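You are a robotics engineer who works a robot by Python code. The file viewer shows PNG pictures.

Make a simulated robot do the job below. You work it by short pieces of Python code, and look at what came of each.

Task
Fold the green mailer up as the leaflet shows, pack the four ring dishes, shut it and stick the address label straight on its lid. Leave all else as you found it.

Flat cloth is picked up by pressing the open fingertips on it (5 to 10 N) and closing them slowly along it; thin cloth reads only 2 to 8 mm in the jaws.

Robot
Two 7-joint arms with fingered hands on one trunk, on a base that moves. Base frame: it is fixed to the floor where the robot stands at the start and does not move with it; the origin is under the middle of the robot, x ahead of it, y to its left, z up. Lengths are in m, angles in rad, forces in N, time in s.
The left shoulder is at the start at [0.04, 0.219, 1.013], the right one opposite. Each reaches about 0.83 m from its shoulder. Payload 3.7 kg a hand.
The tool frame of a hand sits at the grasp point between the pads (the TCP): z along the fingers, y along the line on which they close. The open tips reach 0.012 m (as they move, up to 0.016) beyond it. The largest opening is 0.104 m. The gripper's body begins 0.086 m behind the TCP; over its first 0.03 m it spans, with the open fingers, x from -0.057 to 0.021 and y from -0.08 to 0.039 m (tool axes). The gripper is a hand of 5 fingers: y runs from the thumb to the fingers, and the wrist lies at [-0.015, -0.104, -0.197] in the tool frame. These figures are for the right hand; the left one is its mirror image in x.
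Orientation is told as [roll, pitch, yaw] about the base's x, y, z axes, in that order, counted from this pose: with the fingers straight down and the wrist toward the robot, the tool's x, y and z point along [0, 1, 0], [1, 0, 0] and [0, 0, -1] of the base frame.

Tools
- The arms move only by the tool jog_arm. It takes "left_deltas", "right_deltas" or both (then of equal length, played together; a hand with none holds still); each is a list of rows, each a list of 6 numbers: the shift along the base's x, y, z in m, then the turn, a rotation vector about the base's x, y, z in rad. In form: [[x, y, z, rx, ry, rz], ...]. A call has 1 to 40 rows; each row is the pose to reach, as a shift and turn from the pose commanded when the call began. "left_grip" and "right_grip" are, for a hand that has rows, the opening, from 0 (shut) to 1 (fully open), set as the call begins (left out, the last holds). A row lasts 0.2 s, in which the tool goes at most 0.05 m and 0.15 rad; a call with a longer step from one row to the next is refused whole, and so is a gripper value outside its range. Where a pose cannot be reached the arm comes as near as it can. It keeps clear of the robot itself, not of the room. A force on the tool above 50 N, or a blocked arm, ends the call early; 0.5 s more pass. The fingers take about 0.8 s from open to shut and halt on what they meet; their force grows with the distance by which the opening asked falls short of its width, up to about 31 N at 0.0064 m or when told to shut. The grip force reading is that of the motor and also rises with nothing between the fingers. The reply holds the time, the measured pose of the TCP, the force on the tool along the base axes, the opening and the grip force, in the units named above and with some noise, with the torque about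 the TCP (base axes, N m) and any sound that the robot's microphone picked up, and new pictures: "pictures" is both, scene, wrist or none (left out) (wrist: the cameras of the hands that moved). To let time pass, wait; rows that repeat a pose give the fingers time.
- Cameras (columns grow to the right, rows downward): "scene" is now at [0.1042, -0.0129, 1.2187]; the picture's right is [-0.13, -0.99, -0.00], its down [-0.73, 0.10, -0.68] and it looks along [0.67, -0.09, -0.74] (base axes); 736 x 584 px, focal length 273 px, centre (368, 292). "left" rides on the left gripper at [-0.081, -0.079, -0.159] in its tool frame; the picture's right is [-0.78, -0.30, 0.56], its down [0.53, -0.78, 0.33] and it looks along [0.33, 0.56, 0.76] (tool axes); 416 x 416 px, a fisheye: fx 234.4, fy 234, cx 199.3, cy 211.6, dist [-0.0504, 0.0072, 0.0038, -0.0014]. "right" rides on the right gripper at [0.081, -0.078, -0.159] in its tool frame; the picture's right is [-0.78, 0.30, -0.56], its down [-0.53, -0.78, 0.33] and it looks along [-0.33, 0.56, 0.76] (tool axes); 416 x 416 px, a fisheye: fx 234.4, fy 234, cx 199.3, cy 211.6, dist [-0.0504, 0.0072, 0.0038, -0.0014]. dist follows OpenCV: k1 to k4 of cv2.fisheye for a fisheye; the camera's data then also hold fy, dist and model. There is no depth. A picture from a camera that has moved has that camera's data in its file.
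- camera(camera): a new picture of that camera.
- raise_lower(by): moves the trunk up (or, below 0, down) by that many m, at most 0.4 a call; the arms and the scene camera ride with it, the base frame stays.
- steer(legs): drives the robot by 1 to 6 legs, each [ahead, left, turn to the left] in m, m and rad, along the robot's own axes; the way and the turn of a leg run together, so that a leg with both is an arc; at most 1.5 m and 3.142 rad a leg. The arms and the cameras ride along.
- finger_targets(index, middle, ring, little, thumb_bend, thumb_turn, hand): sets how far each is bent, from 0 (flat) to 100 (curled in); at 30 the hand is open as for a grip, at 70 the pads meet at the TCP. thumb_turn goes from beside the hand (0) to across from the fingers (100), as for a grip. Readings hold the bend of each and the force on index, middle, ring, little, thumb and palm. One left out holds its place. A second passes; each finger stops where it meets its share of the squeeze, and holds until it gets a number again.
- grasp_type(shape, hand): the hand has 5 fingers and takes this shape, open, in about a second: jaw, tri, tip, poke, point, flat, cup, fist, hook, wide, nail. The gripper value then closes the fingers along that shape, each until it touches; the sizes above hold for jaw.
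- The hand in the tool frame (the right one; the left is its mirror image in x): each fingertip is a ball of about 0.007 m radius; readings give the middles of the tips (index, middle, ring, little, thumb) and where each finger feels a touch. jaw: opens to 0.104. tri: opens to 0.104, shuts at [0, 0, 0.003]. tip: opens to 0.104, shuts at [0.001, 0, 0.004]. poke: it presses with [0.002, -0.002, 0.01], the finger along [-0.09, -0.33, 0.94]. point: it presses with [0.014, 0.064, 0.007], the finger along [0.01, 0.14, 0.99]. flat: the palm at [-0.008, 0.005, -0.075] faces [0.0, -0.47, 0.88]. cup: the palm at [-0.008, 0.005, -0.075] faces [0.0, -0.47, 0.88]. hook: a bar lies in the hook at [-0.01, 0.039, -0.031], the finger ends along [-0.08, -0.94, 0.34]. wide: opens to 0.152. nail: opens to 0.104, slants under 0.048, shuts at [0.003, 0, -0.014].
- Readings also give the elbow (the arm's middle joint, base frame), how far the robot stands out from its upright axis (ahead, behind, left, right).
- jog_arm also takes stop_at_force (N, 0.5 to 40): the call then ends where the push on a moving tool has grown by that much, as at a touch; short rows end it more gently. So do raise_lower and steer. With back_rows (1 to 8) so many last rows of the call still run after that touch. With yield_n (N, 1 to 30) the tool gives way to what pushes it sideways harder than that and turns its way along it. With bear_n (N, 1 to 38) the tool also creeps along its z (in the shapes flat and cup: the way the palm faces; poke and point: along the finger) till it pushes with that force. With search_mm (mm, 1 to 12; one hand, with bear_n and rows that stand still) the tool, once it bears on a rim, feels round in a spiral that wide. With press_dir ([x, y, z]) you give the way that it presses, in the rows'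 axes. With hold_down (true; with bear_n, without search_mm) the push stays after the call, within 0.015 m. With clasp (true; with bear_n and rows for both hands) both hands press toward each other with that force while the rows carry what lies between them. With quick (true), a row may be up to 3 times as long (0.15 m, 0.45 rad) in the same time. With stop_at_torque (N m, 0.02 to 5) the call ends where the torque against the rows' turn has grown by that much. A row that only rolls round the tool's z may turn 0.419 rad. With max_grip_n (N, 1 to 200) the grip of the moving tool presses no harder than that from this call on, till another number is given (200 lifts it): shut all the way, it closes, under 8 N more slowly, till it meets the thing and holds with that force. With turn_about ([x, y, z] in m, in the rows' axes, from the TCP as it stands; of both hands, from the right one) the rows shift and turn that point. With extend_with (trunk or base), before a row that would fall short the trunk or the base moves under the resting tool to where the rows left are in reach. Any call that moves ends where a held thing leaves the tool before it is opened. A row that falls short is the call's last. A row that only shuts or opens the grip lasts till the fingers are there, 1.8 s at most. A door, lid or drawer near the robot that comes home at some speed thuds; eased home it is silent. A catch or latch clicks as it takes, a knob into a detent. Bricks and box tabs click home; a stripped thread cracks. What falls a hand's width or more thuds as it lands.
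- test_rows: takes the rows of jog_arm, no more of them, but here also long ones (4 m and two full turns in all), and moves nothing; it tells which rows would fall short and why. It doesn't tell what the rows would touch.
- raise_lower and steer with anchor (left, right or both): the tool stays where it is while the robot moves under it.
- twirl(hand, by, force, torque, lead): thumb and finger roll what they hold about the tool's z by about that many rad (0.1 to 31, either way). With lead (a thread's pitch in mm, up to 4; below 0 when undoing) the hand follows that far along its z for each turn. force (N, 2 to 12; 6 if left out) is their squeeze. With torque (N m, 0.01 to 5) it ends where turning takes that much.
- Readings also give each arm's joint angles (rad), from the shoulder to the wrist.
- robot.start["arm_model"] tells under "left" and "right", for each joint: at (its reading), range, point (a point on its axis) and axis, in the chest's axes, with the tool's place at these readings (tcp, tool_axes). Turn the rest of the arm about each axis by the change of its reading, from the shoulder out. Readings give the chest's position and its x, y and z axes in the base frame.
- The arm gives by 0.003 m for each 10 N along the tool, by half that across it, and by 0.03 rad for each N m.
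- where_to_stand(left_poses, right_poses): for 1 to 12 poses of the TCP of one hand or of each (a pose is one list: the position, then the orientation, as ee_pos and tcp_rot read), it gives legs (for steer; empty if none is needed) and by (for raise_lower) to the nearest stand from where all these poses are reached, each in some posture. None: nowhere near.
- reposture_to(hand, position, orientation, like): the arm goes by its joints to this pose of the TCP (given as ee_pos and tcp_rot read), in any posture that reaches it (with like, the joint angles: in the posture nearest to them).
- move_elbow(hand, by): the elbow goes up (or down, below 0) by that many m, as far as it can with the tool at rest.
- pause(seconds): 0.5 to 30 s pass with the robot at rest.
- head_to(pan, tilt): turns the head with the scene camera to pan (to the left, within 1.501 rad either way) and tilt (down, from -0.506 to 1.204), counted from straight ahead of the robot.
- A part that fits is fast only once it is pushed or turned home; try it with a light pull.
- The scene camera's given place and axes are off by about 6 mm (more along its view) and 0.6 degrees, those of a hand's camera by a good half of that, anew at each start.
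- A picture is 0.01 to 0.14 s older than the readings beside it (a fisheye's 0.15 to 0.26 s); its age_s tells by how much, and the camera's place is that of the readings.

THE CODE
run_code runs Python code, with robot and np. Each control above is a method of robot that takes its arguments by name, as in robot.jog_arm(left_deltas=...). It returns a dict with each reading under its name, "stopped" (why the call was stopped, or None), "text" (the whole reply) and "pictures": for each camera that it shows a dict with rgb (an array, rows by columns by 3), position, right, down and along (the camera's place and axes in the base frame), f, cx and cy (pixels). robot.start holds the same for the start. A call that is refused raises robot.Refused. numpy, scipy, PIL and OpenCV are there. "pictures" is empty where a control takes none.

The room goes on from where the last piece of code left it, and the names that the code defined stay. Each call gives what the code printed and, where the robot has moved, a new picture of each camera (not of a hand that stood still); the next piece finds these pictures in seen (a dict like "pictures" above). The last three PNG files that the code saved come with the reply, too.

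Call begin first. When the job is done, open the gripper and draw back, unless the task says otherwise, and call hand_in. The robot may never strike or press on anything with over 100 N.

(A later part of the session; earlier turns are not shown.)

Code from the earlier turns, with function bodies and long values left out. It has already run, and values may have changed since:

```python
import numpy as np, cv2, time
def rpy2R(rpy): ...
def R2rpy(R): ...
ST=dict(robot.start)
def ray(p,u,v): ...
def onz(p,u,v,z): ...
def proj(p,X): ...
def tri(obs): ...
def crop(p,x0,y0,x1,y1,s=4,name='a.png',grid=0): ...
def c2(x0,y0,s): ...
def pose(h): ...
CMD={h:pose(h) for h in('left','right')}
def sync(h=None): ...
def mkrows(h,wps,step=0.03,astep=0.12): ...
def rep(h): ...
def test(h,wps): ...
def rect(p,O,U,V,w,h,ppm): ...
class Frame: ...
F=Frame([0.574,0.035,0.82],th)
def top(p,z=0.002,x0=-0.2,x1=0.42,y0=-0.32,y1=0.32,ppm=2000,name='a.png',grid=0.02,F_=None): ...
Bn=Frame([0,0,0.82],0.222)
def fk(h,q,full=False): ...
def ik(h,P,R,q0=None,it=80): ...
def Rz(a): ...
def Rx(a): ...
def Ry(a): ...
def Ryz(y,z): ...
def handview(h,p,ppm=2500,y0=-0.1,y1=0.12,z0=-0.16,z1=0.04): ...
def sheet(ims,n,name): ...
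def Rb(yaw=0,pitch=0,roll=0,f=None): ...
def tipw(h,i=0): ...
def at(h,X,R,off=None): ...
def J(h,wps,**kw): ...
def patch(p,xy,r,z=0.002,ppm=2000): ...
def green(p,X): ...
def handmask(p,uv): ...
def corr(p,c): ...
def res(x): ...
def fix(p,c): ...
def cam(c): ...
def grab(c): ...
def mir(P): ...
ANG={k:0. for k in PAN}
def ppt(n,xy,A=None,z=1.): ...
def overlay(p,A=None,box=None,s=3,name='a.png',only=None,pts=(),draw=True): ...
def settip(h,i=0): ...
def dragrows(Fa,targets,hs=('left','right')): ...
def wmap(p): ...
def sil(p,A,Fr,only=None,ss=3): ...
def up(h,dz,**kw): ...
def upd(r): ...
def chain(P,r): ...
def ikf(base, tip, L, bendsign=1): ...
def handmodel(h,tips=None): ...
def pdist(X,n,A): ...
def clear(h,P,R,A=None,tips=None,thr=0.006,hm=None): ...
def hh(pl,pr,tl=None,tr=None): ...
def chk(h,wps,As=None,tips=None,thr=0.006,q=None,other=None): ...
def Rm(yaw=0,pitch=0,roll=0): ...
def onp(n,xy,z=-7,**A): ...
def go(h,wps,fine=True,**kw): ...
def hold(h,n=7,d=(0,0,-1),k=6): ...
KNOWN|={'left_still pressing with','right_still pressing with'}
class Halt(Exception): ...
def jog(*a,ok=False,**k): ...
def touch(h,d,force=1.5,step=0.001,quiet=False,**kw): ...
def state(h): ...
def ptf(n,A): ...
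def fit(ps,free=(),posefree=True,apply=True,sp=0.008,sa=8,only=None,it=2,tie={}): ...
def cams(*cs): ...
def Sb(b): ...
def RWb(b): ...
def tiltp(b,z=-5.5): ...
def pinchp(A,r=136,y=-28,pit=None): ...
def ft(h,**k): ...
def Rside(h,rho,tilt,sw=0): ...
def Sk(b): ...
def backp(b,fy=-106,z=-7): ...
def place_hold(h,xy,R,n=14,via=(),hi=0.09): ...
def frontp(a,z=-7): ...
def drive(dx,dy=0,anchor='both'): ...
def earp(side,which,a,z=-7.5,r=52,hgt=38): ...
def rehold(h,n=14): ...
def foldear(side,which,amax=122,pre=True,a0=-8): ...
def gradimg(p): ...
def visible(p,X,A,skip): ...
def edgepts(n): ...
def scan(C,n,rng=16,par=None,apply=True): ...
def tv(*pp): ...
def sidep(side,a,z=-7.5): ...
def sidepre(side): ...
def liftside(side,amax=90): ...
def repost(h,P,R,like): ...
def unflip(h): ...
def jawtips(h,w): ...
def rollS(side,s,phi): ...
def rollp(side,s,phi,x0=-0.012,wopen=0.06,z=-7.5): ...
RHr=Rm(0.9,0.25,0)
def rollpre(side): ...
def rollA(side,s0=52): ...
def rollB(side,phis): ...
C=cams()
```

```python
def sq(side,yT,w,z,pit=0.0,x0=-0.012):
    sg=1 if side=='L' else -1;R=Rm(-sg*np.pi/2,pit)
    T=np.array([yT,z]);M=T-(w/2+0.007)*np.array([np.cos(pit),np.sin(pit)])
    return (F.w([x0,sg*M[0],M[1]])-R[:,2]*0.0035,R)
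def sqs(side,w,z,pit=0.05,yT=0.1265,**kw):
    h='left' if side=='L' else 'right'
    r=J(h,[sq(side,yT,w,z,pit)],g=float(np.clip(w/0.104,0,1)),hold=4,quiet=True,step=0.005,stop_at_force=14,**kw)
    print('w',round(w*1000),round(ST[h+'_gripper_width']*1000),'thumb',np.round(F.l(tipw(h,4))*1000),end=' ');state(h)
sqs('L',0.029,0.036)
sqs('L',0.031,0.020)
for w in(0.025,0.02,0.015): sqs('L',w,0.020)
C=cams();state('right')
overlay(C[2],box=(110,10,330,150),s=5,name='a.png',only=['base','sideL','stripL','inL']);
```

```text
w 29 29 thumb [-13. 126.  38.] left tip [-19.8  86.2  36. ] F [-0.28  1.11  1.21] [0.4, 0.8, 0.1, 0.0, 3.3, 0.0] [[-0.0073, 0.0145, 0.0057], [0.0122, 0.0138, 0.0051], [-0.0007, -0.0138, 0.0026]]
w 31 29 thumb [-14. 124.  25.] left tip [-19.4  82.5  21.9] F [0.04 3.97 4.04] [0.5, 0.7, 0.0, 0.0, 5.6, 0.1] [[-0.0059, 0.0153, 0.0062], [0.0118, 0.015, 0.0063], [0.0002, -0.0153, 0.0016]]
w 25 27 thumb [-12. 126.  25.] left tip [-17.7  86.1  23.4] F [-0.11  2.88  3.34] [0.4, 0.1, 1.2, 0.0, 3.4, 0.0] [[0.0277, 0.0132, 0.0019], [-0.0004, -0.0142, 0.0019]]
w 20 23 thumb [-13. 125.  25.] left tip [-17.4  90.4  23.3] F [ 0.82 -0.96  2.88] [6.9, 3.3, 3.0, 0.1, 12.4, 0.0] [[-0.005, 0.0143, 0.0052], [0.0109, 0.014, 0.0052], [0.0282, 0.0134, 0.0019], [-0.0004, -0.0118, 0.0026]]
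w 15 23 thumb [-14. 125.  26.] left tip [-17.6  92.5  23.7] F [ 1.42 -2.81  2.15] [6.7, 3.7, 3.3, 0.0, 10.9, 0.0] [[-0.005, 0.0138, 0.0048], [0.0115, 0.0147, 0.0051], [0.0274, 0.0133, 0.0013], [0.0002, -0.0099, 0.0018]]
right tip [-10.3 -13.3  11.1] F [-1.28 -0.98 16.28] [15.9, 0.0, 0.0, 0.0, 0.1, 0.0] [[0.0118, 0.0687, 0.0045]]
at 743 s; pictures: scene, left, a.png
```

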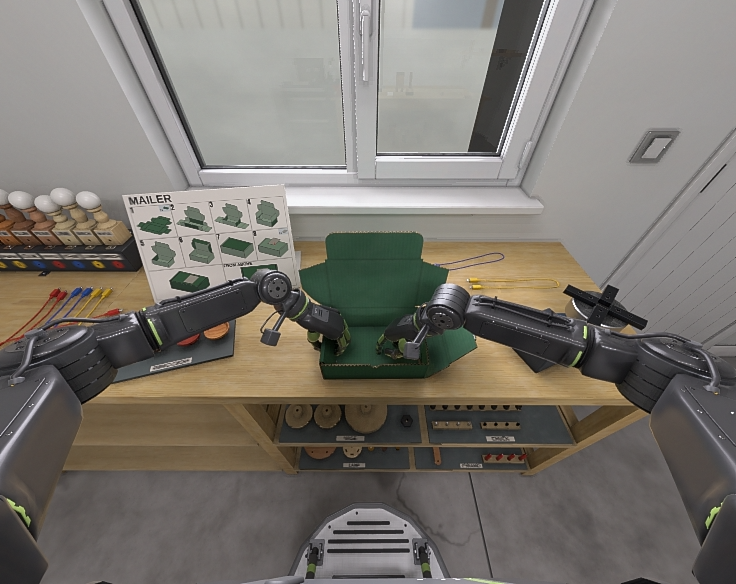

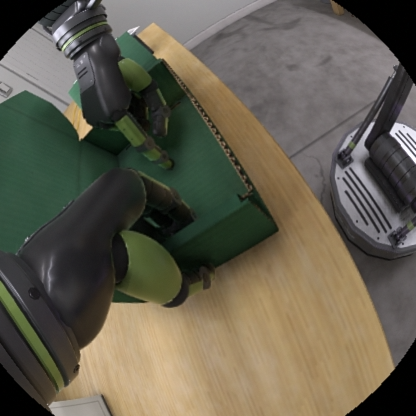

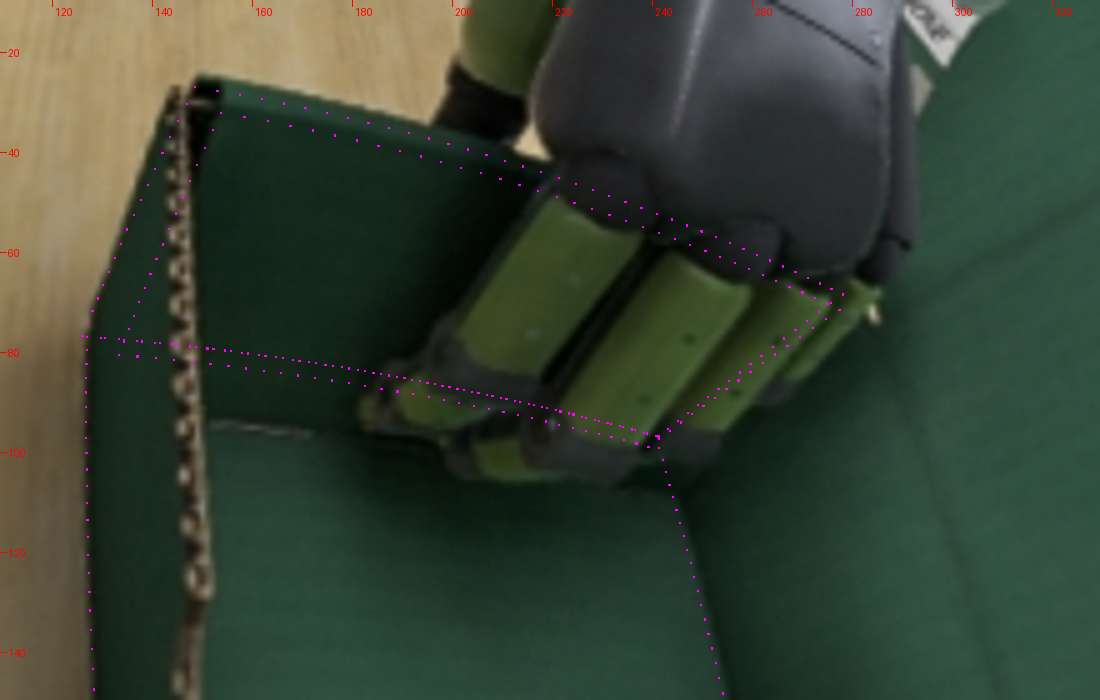

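```python
for n in(20,25,31):
    sqs('L',0.008,0.020,max_grip_n=n)
    print([l for l in ST['text'].split('\n') if 'sound' in l or 'click' in l],ST['left_gripper_force'])
    if ST['left_gripper_width']<0.012:break
C=cams();state('right')
overlay(C[2],box=(110,10,330,150),s=5,name='a.png',only=['base','sideL','stripL','inL']);
```

```text
w 8 20 thumb [-12. 125.  26.] left tip [-18.1  96.3  22.6] F [ 2.41 -3.91  0.12] [8.5, 5.0, 2.9, 0.0, 13.1, 0.0] [[-0.0069, 0.0123, 0.0039], [0.0098, 0.0125, 0.0039], [0.0275, 0.0111, 0.0007], [-0.0002, -0.0052, 0.001]]
[] 20.5
STOP  ['heard: click, click']
w 8 11 thumb [-14. 125.  27.] left tip [-18.8 106.4  23.3] F [1.53 0.13 0.22] [7.3, 3.1, 0.8, 0.1, 12.1, 0.0] [[-0.0063, 0.0066, 0.0026], [0.0107, 0.007, 0.0031], [0.0274, 0.0067, -0.0013], [-0.0002, -0.0028, 0.0008]]
['heard: click, click'] 18.3
right tip [-10.2 -14.6  10.1] F [-1.33 -1.59 16.19] [16.1, 0.1, 0.1, 0.0, 0.1, 0.0] [[0.0114, 0.0683, 0.0046]]
at 746 s; pictures: scene, right, left, a.png
```

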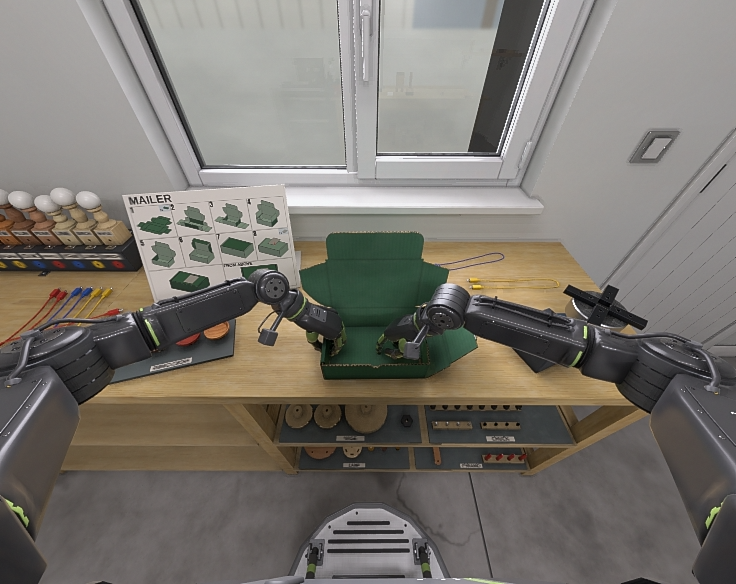

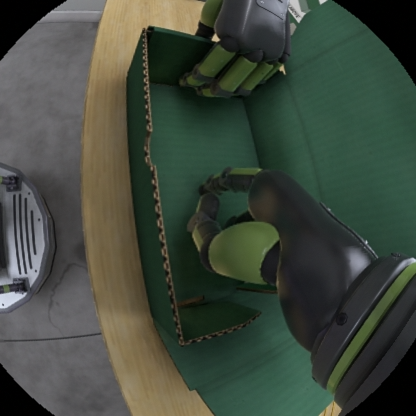

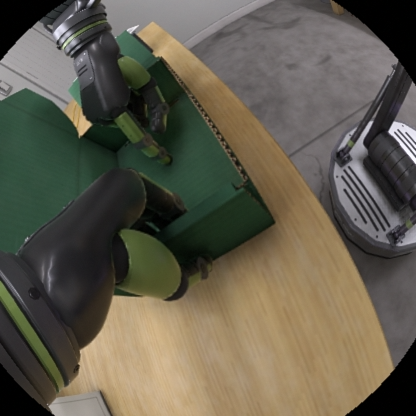

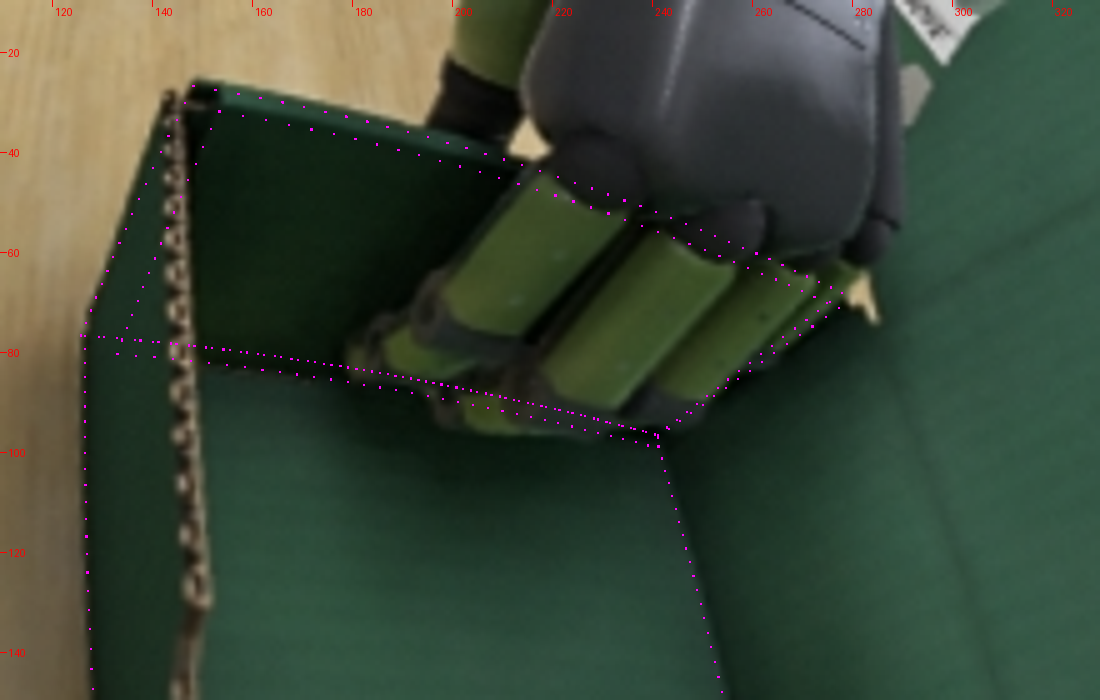

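```python
J('left',[(None,None)],g=0.22,hold=4,quiet=True);state('left')
J('left',[(None,None)],g=0.35,hold=3,quiet=True);state('left')
if max(ST['left_finger forces'])>0.6: raise Halt('pressing')
up('left',0.10,step=0.02)
go('left',[(CMD['left'][0]+F.R@[-0.03,0.06,0.04],Rm(-1.2,0.0))],fine=False)
upd(robot.grasp_type(shape='point',hand='left'))
sync('right');up('right',0.12)
go('right',[at('right',F.w([-0.04,-0.10,0.2]),Rm(1.0,0.0)),at('right',F.w([-0.04,-0.22,0.22]),Rm(1.2,-0.3))],fine=False)
upd(robot.grasp_type(shape='jaw',hand='right'));J('right',[(None,None)],g=0.58,hold=5,quiet=True,max_grip_n=15)
C=cams();fit(C,free=['sideR','back'],it=3);scan(C,'front');scan(C,'ebR');scan(C,'efR')
overlay(C[0],box=(260,200,520,400),s=4);
print(ST['left_joint angles'],ST['right_joint angles'])
```

```text
STOP  ['heard: click, click']
left tip [-19.   97.   22.1] F [ 0.22 -0.25  0.15] [0.0, 0.0, 0.0, 0.0, 0.0, 0.0] []
left tip [-19.4  91.   21.7] F [0.11 0.14 0.03] [0.1, 0.0, 0.1, 0.0, 0.0, 0.1] []
fit: bench [ 0.4544 -0.0378] deg 1.2 {'sideR': 53.4, 'back': 84.6}
scan front 86.0 [('scene', 85.0, 7.2), ('left', 86.0, 8.2), ('right', 85.0, 3.8)]
scan ebR 95.0 [('scene', 98.0, 1.8), ('left', 97.0, 2.6), ('right', 93.0, 3.0)]
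scan efR 86.0 [('scene', 92.0, 0.4), ('left', 93.0, 1.6), ('right', 85.0, 3.8)]
[1.325, 1.007, -1.375, 1.911, 1.658, -0.993, -0.368] [0.939, 1.344, -0.958, 1.733, 2.199, -1.037, -1.068]
at 762 s; pictures: scene, right, left, a.png
```

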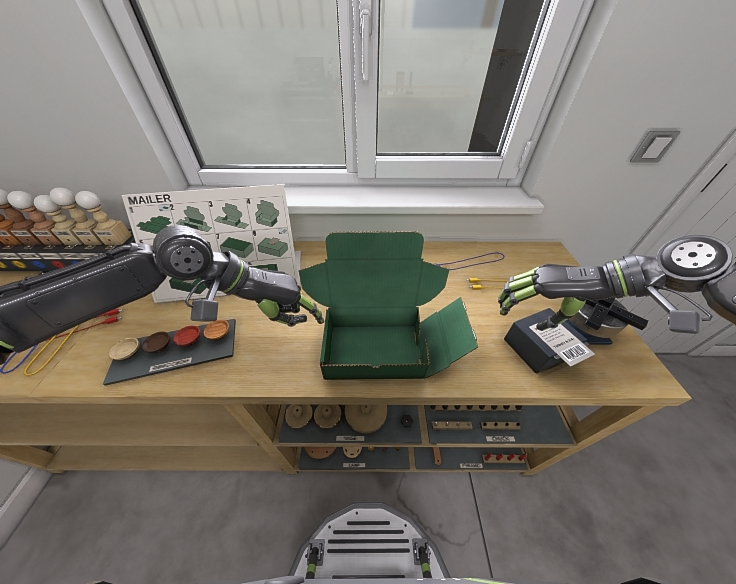

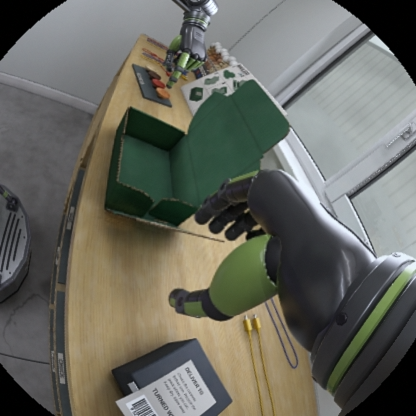

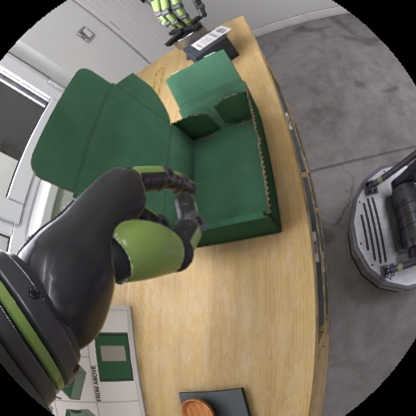

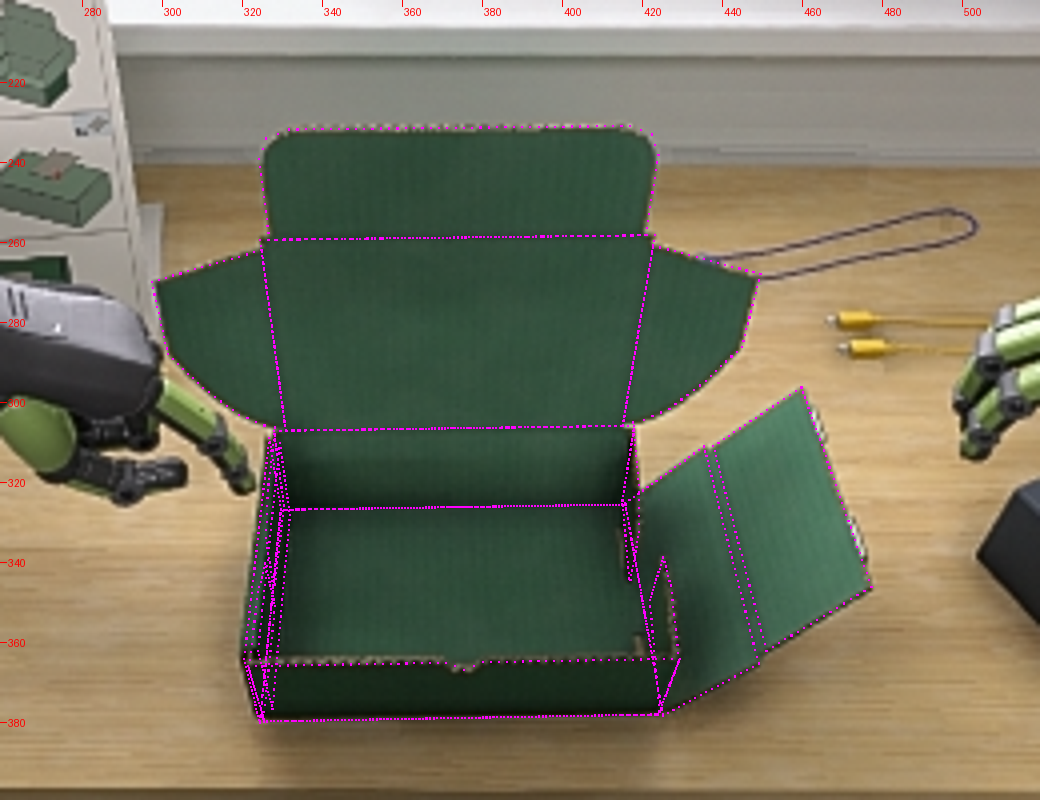

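```python
settip('left');RHl=Rm(-0.9,0.25,0)
place_hold('left',(-0.005,0.01),RHl,n=16,hi=0.12)
def rollpre(side,s0=47):
    sg=1 if side=='L' else -1;(P,R),w,T=rollp(side,s0,0)
    return [(P+F.R@[-0.0,sg*0.025,0.07],R),(P+F.R@[0,sg*0.018,0],R)]
chk('right',rollpre('R'),thr=0.025)
chk('right',[rollp('R',s,0)[0] for s in(47,55)],[rollS('R',s,0) for s in(53,60)],thr=0.025)
C=cams();fit(C,free=['sideR','back'])
overlay(C[1],s=2.5,name='a.png',only=['base','sideL','stripL','inL','sideR','inR']);
```

```text
left hold [-3.3  8.7 11.4] [-4.9, 3.5, 15.0] [15.0, 0.0, 0.0, 0.1, 0.0, 0.1]
0 ok [ 0.9  0.9 -1.   0.9  2.6 -1.6 -1.8] {} 
1 ok [ 0.9  0.8 -1.   0.7  2.5 -1.7 -1.9] {'index/inR': 24, 'middle/inR': 18, 'ring/inR': 22, 'thumb/printer': -6, 'wrist/stand': 12} 
0 ok [ 0.9  0.8 -1.   0.8  2.5 -1.6 -1.9] {'index/inR': 7, 'middle/inR': 1, 'ring/inR': 4, 'little/inR': 12, 'thumb/printer': 10, 'wrist/stand': 18} 
1 ok [ 0.9  0.8 -1.   0.9  2.5 -1.5 -1.9] {'index/inR': 7, 'middle/inR': 1, 'ring/inR': 4, 'little/inR': 13} 
fit: bench [ 0.4558 -0.0356] deg 0.6 {'sideR': 52.5, 'back': 85.0}
at 771 s; pictures: scene, left, a.png
```

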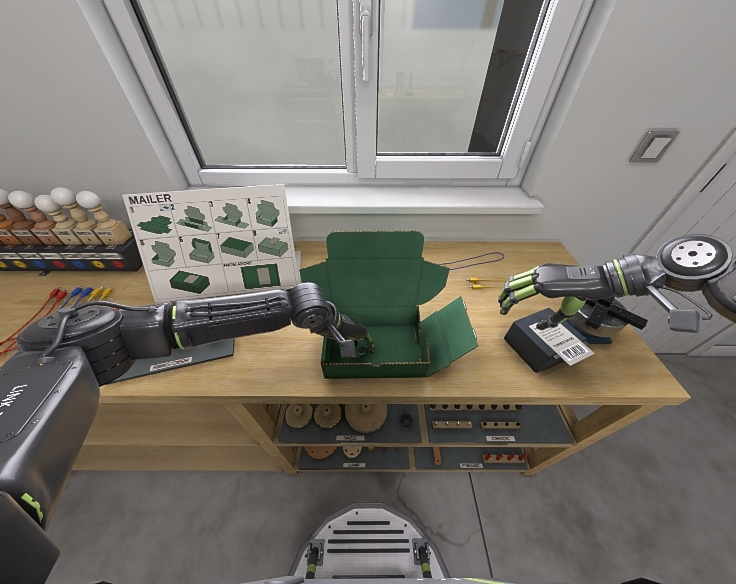

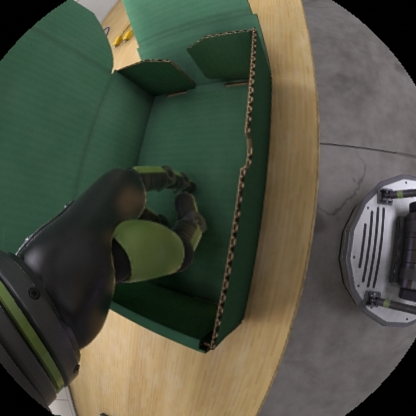

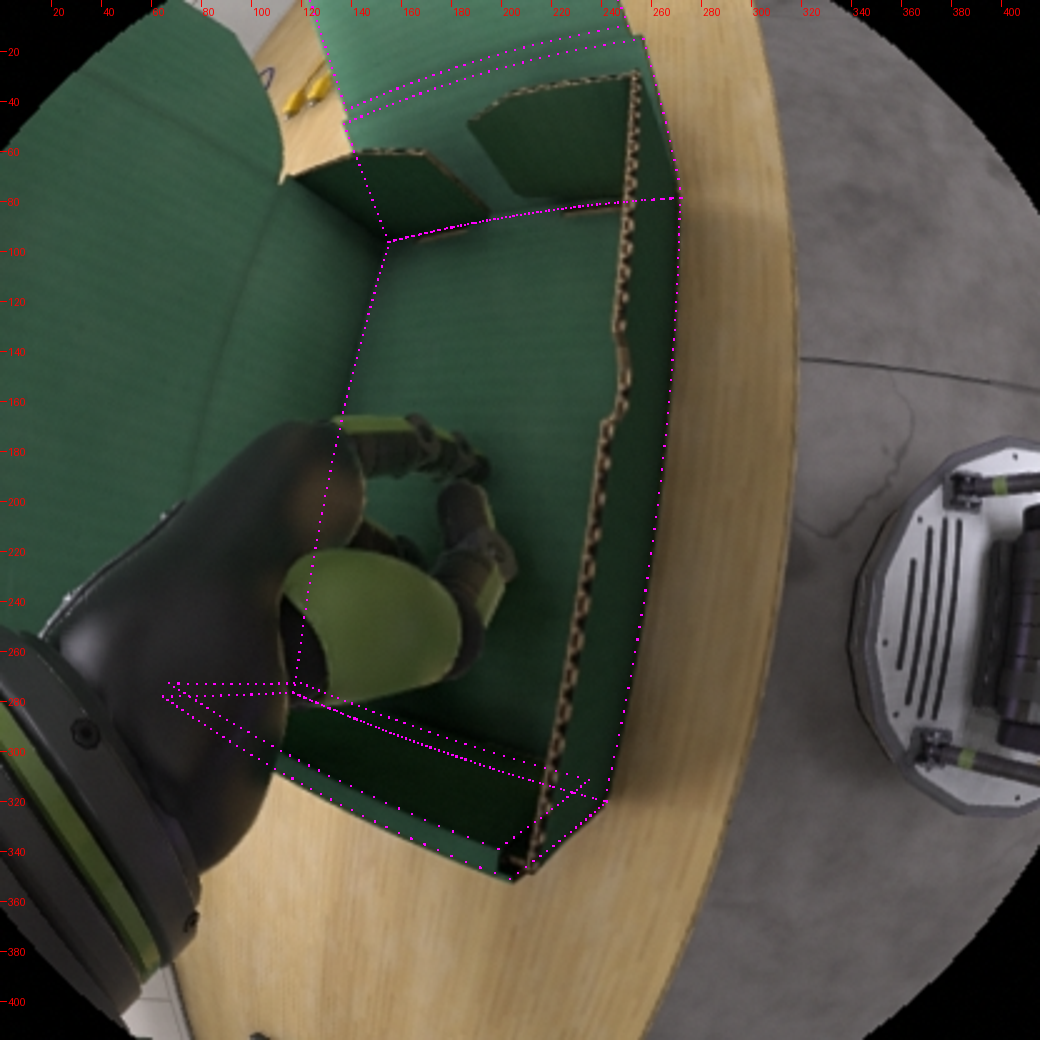

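```python
def tipat(y,z,pit):
    R=Rm(np.pi/2,pit);return (F.w([-0.012,y,z])-R@np.array([0,0.037,0.0035]),R)
w=[tipat(-0.24,0.17,-0.5),tipat(-0.236,0.104,-0.5),tipat(-0.215,0.108,-0.55),tipat(-0.195,0.116,-0.62)]
chk('right',w,[{},{},rollS('R',56,0),rollS('R',64,0)],thr=0.022)
go('right',w[:2],step=0.02)
J('right',w[2:],step=0.004,quiet=True,stop_at_force=8);state('right')
rollA('R',62)
rollB('R',[98,106,114,122,130,138,146,153,160])
C=cams();state('left')
overlay(C[1],box=(90,0,310,140),s=5,name='a.png',only=['base','sideR','stripR','inR']);
```

```text
0 ok [ 1.   1.  -1.   1.1  2.4 -1.5 -1.6] {} 
1 ok [ 0.9  0.9 -1.   1.   2.4 -1.5 -1.8] {'index/inR': 19, 'middle/inR': 13, 'ring/inR': 17, 'thumb/printer': 13} 
2 ok [ 0.9  0.9 -1.   1.   2.4 -1.4 -1.7] {'index/inR': 6, 'middle/inR': 0, 'ring/inR': 5, 'little/inR': 11} 
3 ok [ 0.9  0.9 -1.   1.   2.5 -1.4 -1.7] {'index/inR': 6, 'middle/inR': 0, 'ring/inR': 4, 'little/inR': 11} 
right tip [ -19.2 -194.   115.6] F [ 0.03 -0.31 -0.2 ] [0.0, 0.2, 0.0, 0.0, 0.1, 0.0] []
right tip [ -20.8 -102.1  131. ] F [ 0.21 -2.4   0.07] [1.9, 0.1, 0.1, 0.0, 0.1, 0.0] [[0.0099, 0.0405, 0.012]]
right tip [-21.6 -74.6 113.3] F [ 0.65 -1.01  1.67] [0.1, 1.7, 0.1, 0.1, 0.1, 0.0] [[-0.0087, 0.0376, 0.0114]]
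right tip [-20.1 -61.2  86.6] F [-0.25 -0.97  1.77] [0.1, 1.5, 0.1, 0.0, 0.5, 0.1] [[-0.0109, 0.0378, 0.0114], [0.0002, -0.0322, 0.0053]]
98 w 57 55 thumb [ -15. -128.   52.] right tip [-20.5 -64.2  80. ] F [-0.49 -3.23  2.44] [0.4, 1.0, 0.1, 0.1, 2.9, 0.0] [[0.0057, 0.0318, 0.0091], [-0.0108, 0.0356, 0.0121], [-0.0016, -0.0291, 0.0064]]
106 w 54 54 thumb [ -13. -128.   51.] right tip [-19.  -64.   73.1] F [-0.39 -3.38  3.93] [0.5, 0.9, 0.0, 0.0, 2.4, 0.1] [[0.0066, 0.0299, 0.0105], [-0.0116, 0.0338, 0.0127], [-0.0002, -0.0295, 0.0045]]
114 w 51 52 thumb [ -12. -129.   49.] right tip [-18.9 -64.8  67. ] F [-0.61 -4.81  3.75] [1.0, 0.3, 0.0, 0.1, 3.3, 0.0] [[0.0064, 0.0286, 0.0092], [-0.0003, -0.0274, 0.0054]]
122 w 48 49 thumb [ -13. -128.   46.] right tip [-19.2 -64.7  57.6] F [-0.06 -3.37  3.48] [1.1, 0.8, 0.0, 0.0, 4.7, 0.1] [[0.0056, 0.0279, 0.0085], [-0.0142, 0.0309, 0.0115], [-0.0001, -0.0258, 0.0031]]
130 w 44 43 thumb [ -13. -128.   46.] right tip [-18.9 -72.3  52.7] F [ 0.41 -4.42  4.28] [1.4, 0.7, 0.1, 0.0, 5.9, 0.0] [[0.0066, 0.0237, 0.0076], [-0.0144, 0.0256, 0.0101], [0.0008, -0.0233, 0.0031]]
138 w 39 39 thumb [ -12. -128.   42.] right tip [-18.2 -74.6  46.5] F [-0.06 -6.48  5.13] [1.3, 0.3, 0.4, 0.1, 4.3, 0.0] [[0.0057, 0.0212, 0.0078], [-0.0267, 0.0191, 0.0051], [-0.0003, -0.0215, 0.0029]]
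146 w 34 34 thumb [ -13. -129.   41.] right tip [-20.  -82.5  43.3] F [-0.29 -5.7   3.02] [1.1, 0.2, 0.5, 0.0, 4.1, 0.1] [[0.0058, 0.0181, 0.0059], [-0.0273, 0.015, 0.0045], [-0.0001, -0.0178, 0.0022]]
153 w 30 29 thumb [ -13. -127.   40.] right tip [-19.3 -85.9  41. ] F [ 0.1  -5.56  3.99] [0.9, 0.5, 0.3, 0.1, 3.9, 0.0] [[0.0055, 0.0168, 0.0061], [-0.0114, 0.0164, 0.0067], [-0.0285, 0.014, 0.0031], [0.0003, -0.0153, 0.002]]
160 w 25 26 thumb [ -14. -129.   40.] right tip [-19.8 -89.9  39.3] F [ 0.17 -6.01  3.51] [1.2, 0.4, 0.2, 0.1, 4.6, 0.0] [[0.0064, 0.0129, 0.0051], [-0.0105, 0.0132, 0.0063], [-0.0001, -0.0147, 0.0034]]
left tip [-5.8  5.   9.8] F [-0.73  0.25 15.83] [15.7, 0.2, 0.0, 0.0, 0.0, 0.0] [[-0.0112, 0.0686, 0.005]]
at 801 s; pictures: scene, right, left, a.png
```

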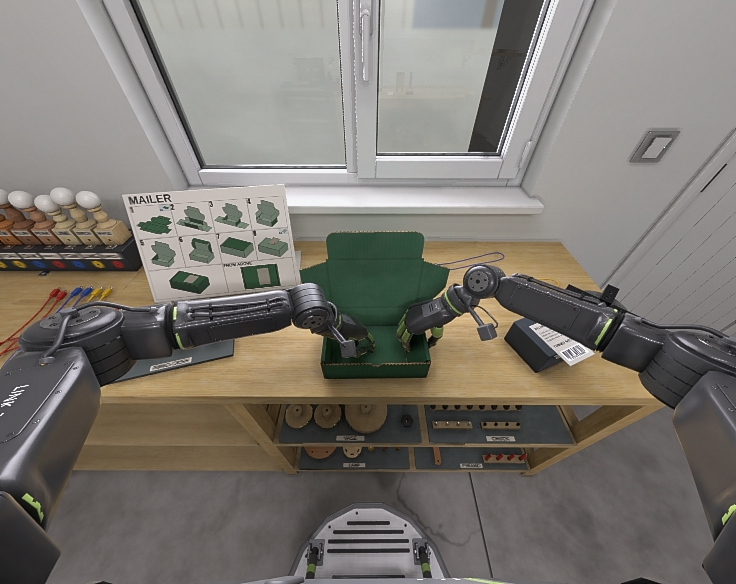

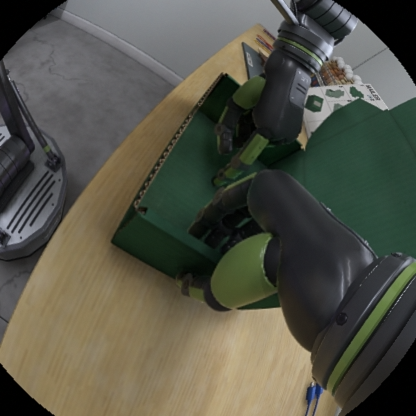

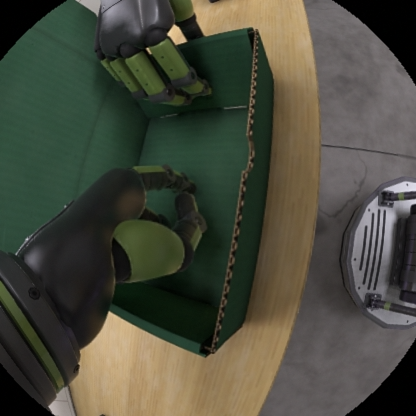

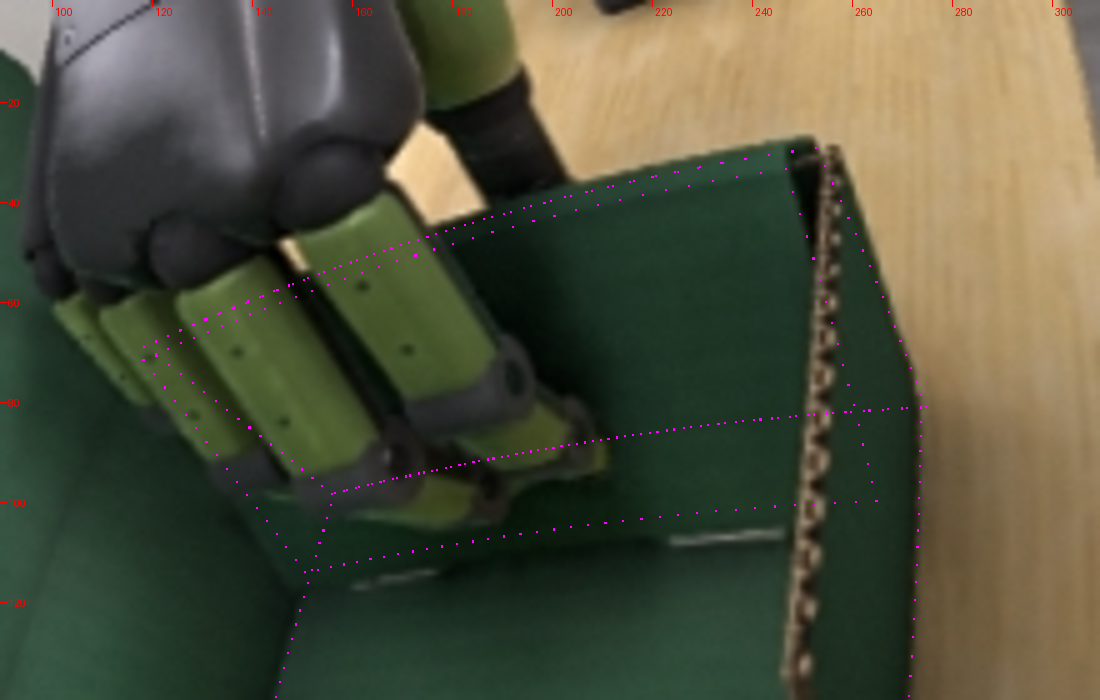

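```python
yT=0.129
sqs('R',0.031,0.034,yT=yT);sqs('R',0.032,0.020,yT=yT)
for w in(0.026,0.02,0.015): sqs('R',w,0.020,yT=yT)
for n in(20,25,31):
    sqs('R',0.008,0.020,yT=yT,max_grip_n=n)
    print([l for l in ST['text'].split('\n') if 'heard' in l],ST['right_gripper_force'])
    if ST['right_gripper_width']<0.013:break
C=cams();state('left')
overlay(C[1],box=(90,0,310,140),s=5,name='a.png',only=['base','sideR','stripR','inR']);
```

```text
w 31 30 thumb [ -14. -131.   34.] right tip [-20.4 -83.   30.5] F [-0.29  0.48  1.29] [0.7, 0.9, 0.0, 0.1, 0.0, 0.0] [[0.0062, 0.0173, 0.0073], [-0.0101, 0.0176, 0.0076]]
w 32 31 thumb [ -14. -132.   19.] right tip [-21.1 -83.7  15.7] F [0.04 0.85 1.25] [0.5, 0.6, 0.5, 0.0, 0.0, 0.1] [[0.0054, 0.0174, 0.0068], [-0.0108, 0.0179, 0.0075], [-0.0281, 0.0163, 0.003]]
w 26 28 thumb [ -14. -129.   19.] right tip [-21.  -89.4  17.4] F [ 0.85  0.88 -0.07] [2.0, 1.8, 1.5, 0.0, 4.2, 0.0] [[0.0057, 0.016, 0.0048], [-0.0121, 0.0152, 0.0053], [-0.0268, 0.0146, 0.0025], [-0.0005, -0.0128, 0.0022]]
w 20 26 thumb [ -14. -128.   19.] right tip [-19.1 -90.3  16.5] F [ 0.88  2.36 -0.32] [5.9, 3.9, 2.3, 0.0, 10.6, 0.0] [[0.0062, 0.015, 0.0046], [-0.0109, 0.0164, 0.0054], [-0.0278, 0.0146, 0.0024], [-0.0006, -0.0119, 0.0021]]
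w 15 22 thumb [ -14. -129.   19.] right tip [-20.5 -95.1  15.8] F [-0.25  4.66  0.36] [6.9, 4.5, 2.7, 0.1, 9.6, 0.1] [[0.0059, 0.0137, 0.0053], [-0.0111, 0.014, 0.0048], [-0.0292, 0.0127, 0.0028], [-0.0003, -0.0104, 0.0016]]
w 8 14 thumb [ -15. -128.   20.] right tip [ -19.7 -108.    15.6] F [1.75 2.02 0.  ] [6.1, 3.7, 0.9, 0.0, 11.9, 0.0] [[0.0057, 0.0063, 0.003], [-0.0107, 0.0068, 0.0031], [-0.0274, 0.0068, -0.0014], [-0.0002, -0.0032, 0.0014]]
[] 20.2
w 8 8 thumb [ -15. -127.   19.] right tip [ -22.3 -107.3   18.4] F [ 0.73 -1.04 -0.06] [2.8, 2.4, 0.9, 0.4, 7.4, 0.1] [[0.0063, 0.0054, 0.0047], [-0.0106, 0.0053, 0.0045], [-0.0275, 0.0053, 0.0003], [-0.0432, 0.0042, -0.0111], [0.0, -0.0037, 0.0028]]
[] 7.0
left tip [-5.3  5.9 10.2] F [-1.01  0.14 16.06] [15.9, 0.1, 0.0, 0.0, 0.0, 0.0] [[-0.0108, 0.0698, 0.0049]]
at 812 s; pictures: scene, right, a.png
```

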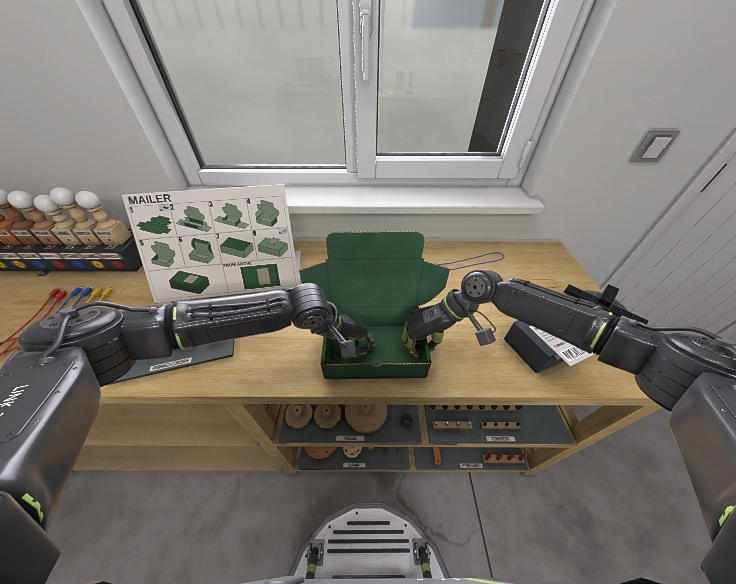

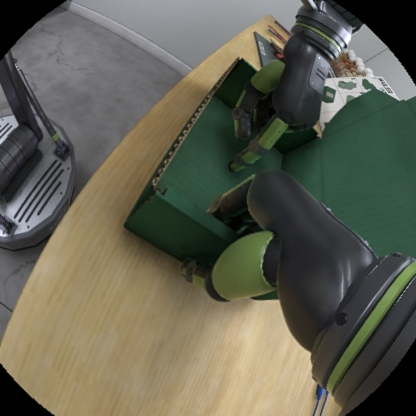

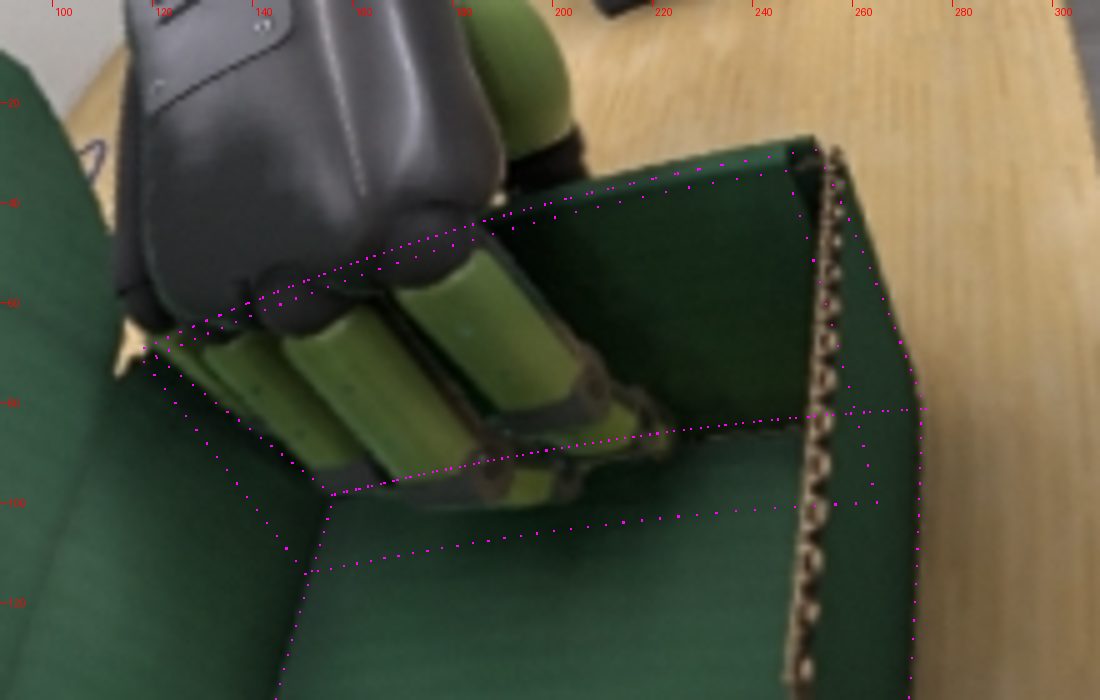

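```python
print(ST.get('heard'),[l for l in ST['text'].split('\n') if 'heard' in l])
_upd=upd
def upd(r):
    for l in r['text'].split('\n'):
        if l.startswith('heard'):print('>>',l,'t',r.get('t'))
    return _upd(r)
KNOWN|={'heard'}
for g in(0.12,0.16,0.22,0.35):
    J('right',[(None,None)],g=g,hold=4,quiet=True);state('right')
ANG.update(rollS('R',90,180))
C=cams()
overlay(C[1],box=(90,0,310,140),s=5,name='a.png',only=['base','sideR','stripR','inR']);
```

```text
click, click ['heard: click, click']
right tip [ -21.5 -104.5   16.9] F [ 0.07 -0.06 -0.18] [0.1, 0.0, 0.0, 0.0, 0.0, 0.1] []
right tip [ -20.9 -102.    16.7] F [-0.34  0.01 -0.03] [0.0, 0.1, 0.0, 0.0, 0.0, 0.0] []
right tip [-21.  -98.9  16.4] F [0.05 0.05 0.1 ] [0.1, 0.0, 0.0, 0.1, 0.0, 0.1] []
right tip [-20.  -93.7  15.7] F [-0.08  0.07  0.04] [0.0, 0.1, 0.0, 0.1, 0.0, 0.0] []
at 819 s; pictures: scene, right, left, a.png
```

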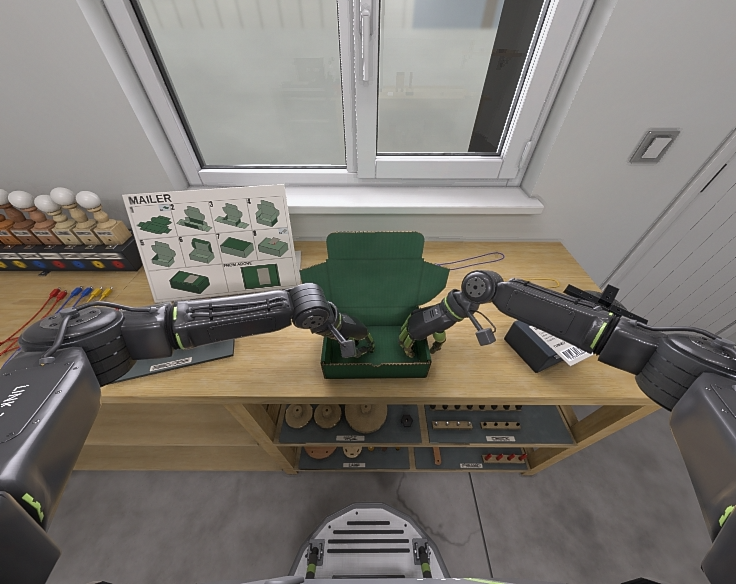

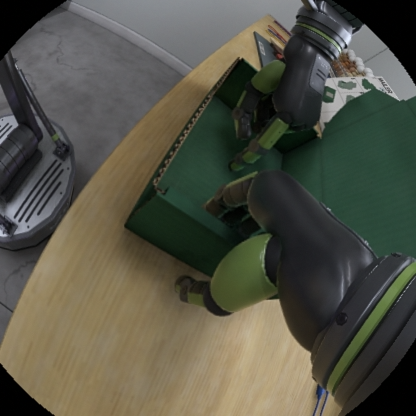

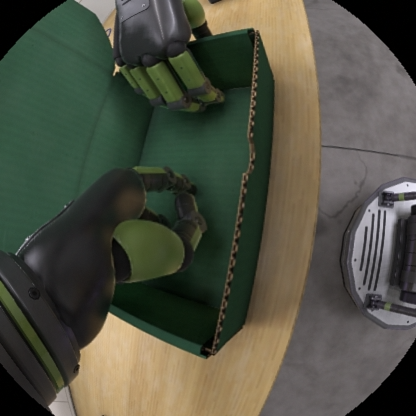

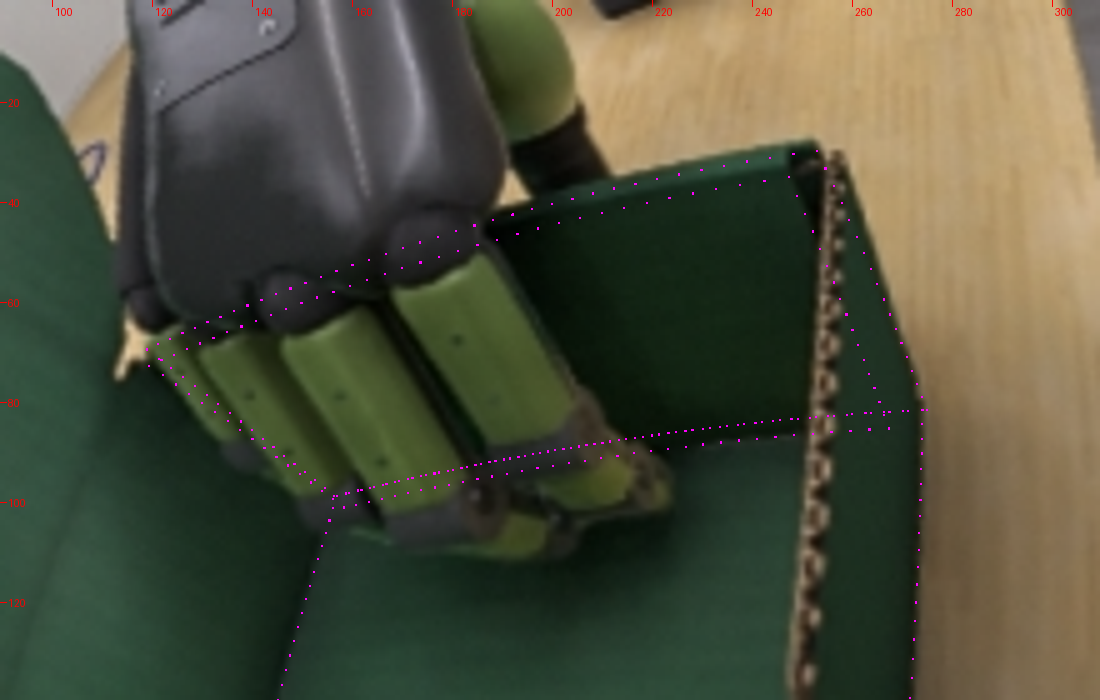

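```python
up('right',0.10,step=0.02)
go('right',[(CMD['right'][0]+F.R@[-0.04,-0.08,0.08],Rm(1.1,-0.1))],fine=False)
sync('left');up('left',0.12)
go('left',[at('left',F.w([-0.03,0.16,0.18]),Rm(-0.7,0.0))],fine=False)
upd(robot.grasp_type(shape='jaw',hand='left'))
DV=[]
for p,R in(([0.42,0.50,0.14],Rb(0.0,0.0)),([0.45,0.56,0.12],Rb(-0.6,0.0)),([0.40,0.42,0.12],Rb(0.3,0.1))):
    print(clear('left',Bn.w(p),R,thr=0.03),ik('left',Bn.w(p),R))
    go('left',[(Bn.w(p),R)],fine=False);DV.append(grab('left'))
DV.append(cam('scene'))
sheet([top(v,z=0.022,x0=0.36,x1=0.58,y0=0.28,y1=0.66,ppm=2000,name=None,F_=Bn) for v in DV],2,'a.png')
```

```text
{} (array([ 1.285 ,  1.5533, -1.4741,  1.6206,  1.4987, -0.7376,  0.0917]), np.float64(1.188561239096737e-05))
{} (array([ 1.2115,  1.2443, -1.3158,  0.8338,  2.147 , -1.1375, -1.2069]), np.float64(7.769078217135553e-05))
{} (array([ 1.2146,  1.4858, -1.4391,  1.916 ,  1.0351, -0.9917,  0.901 ]), np.float64(2.665233963604636e-05))
at 835 s; pictures: scene, right, left, a.png
```

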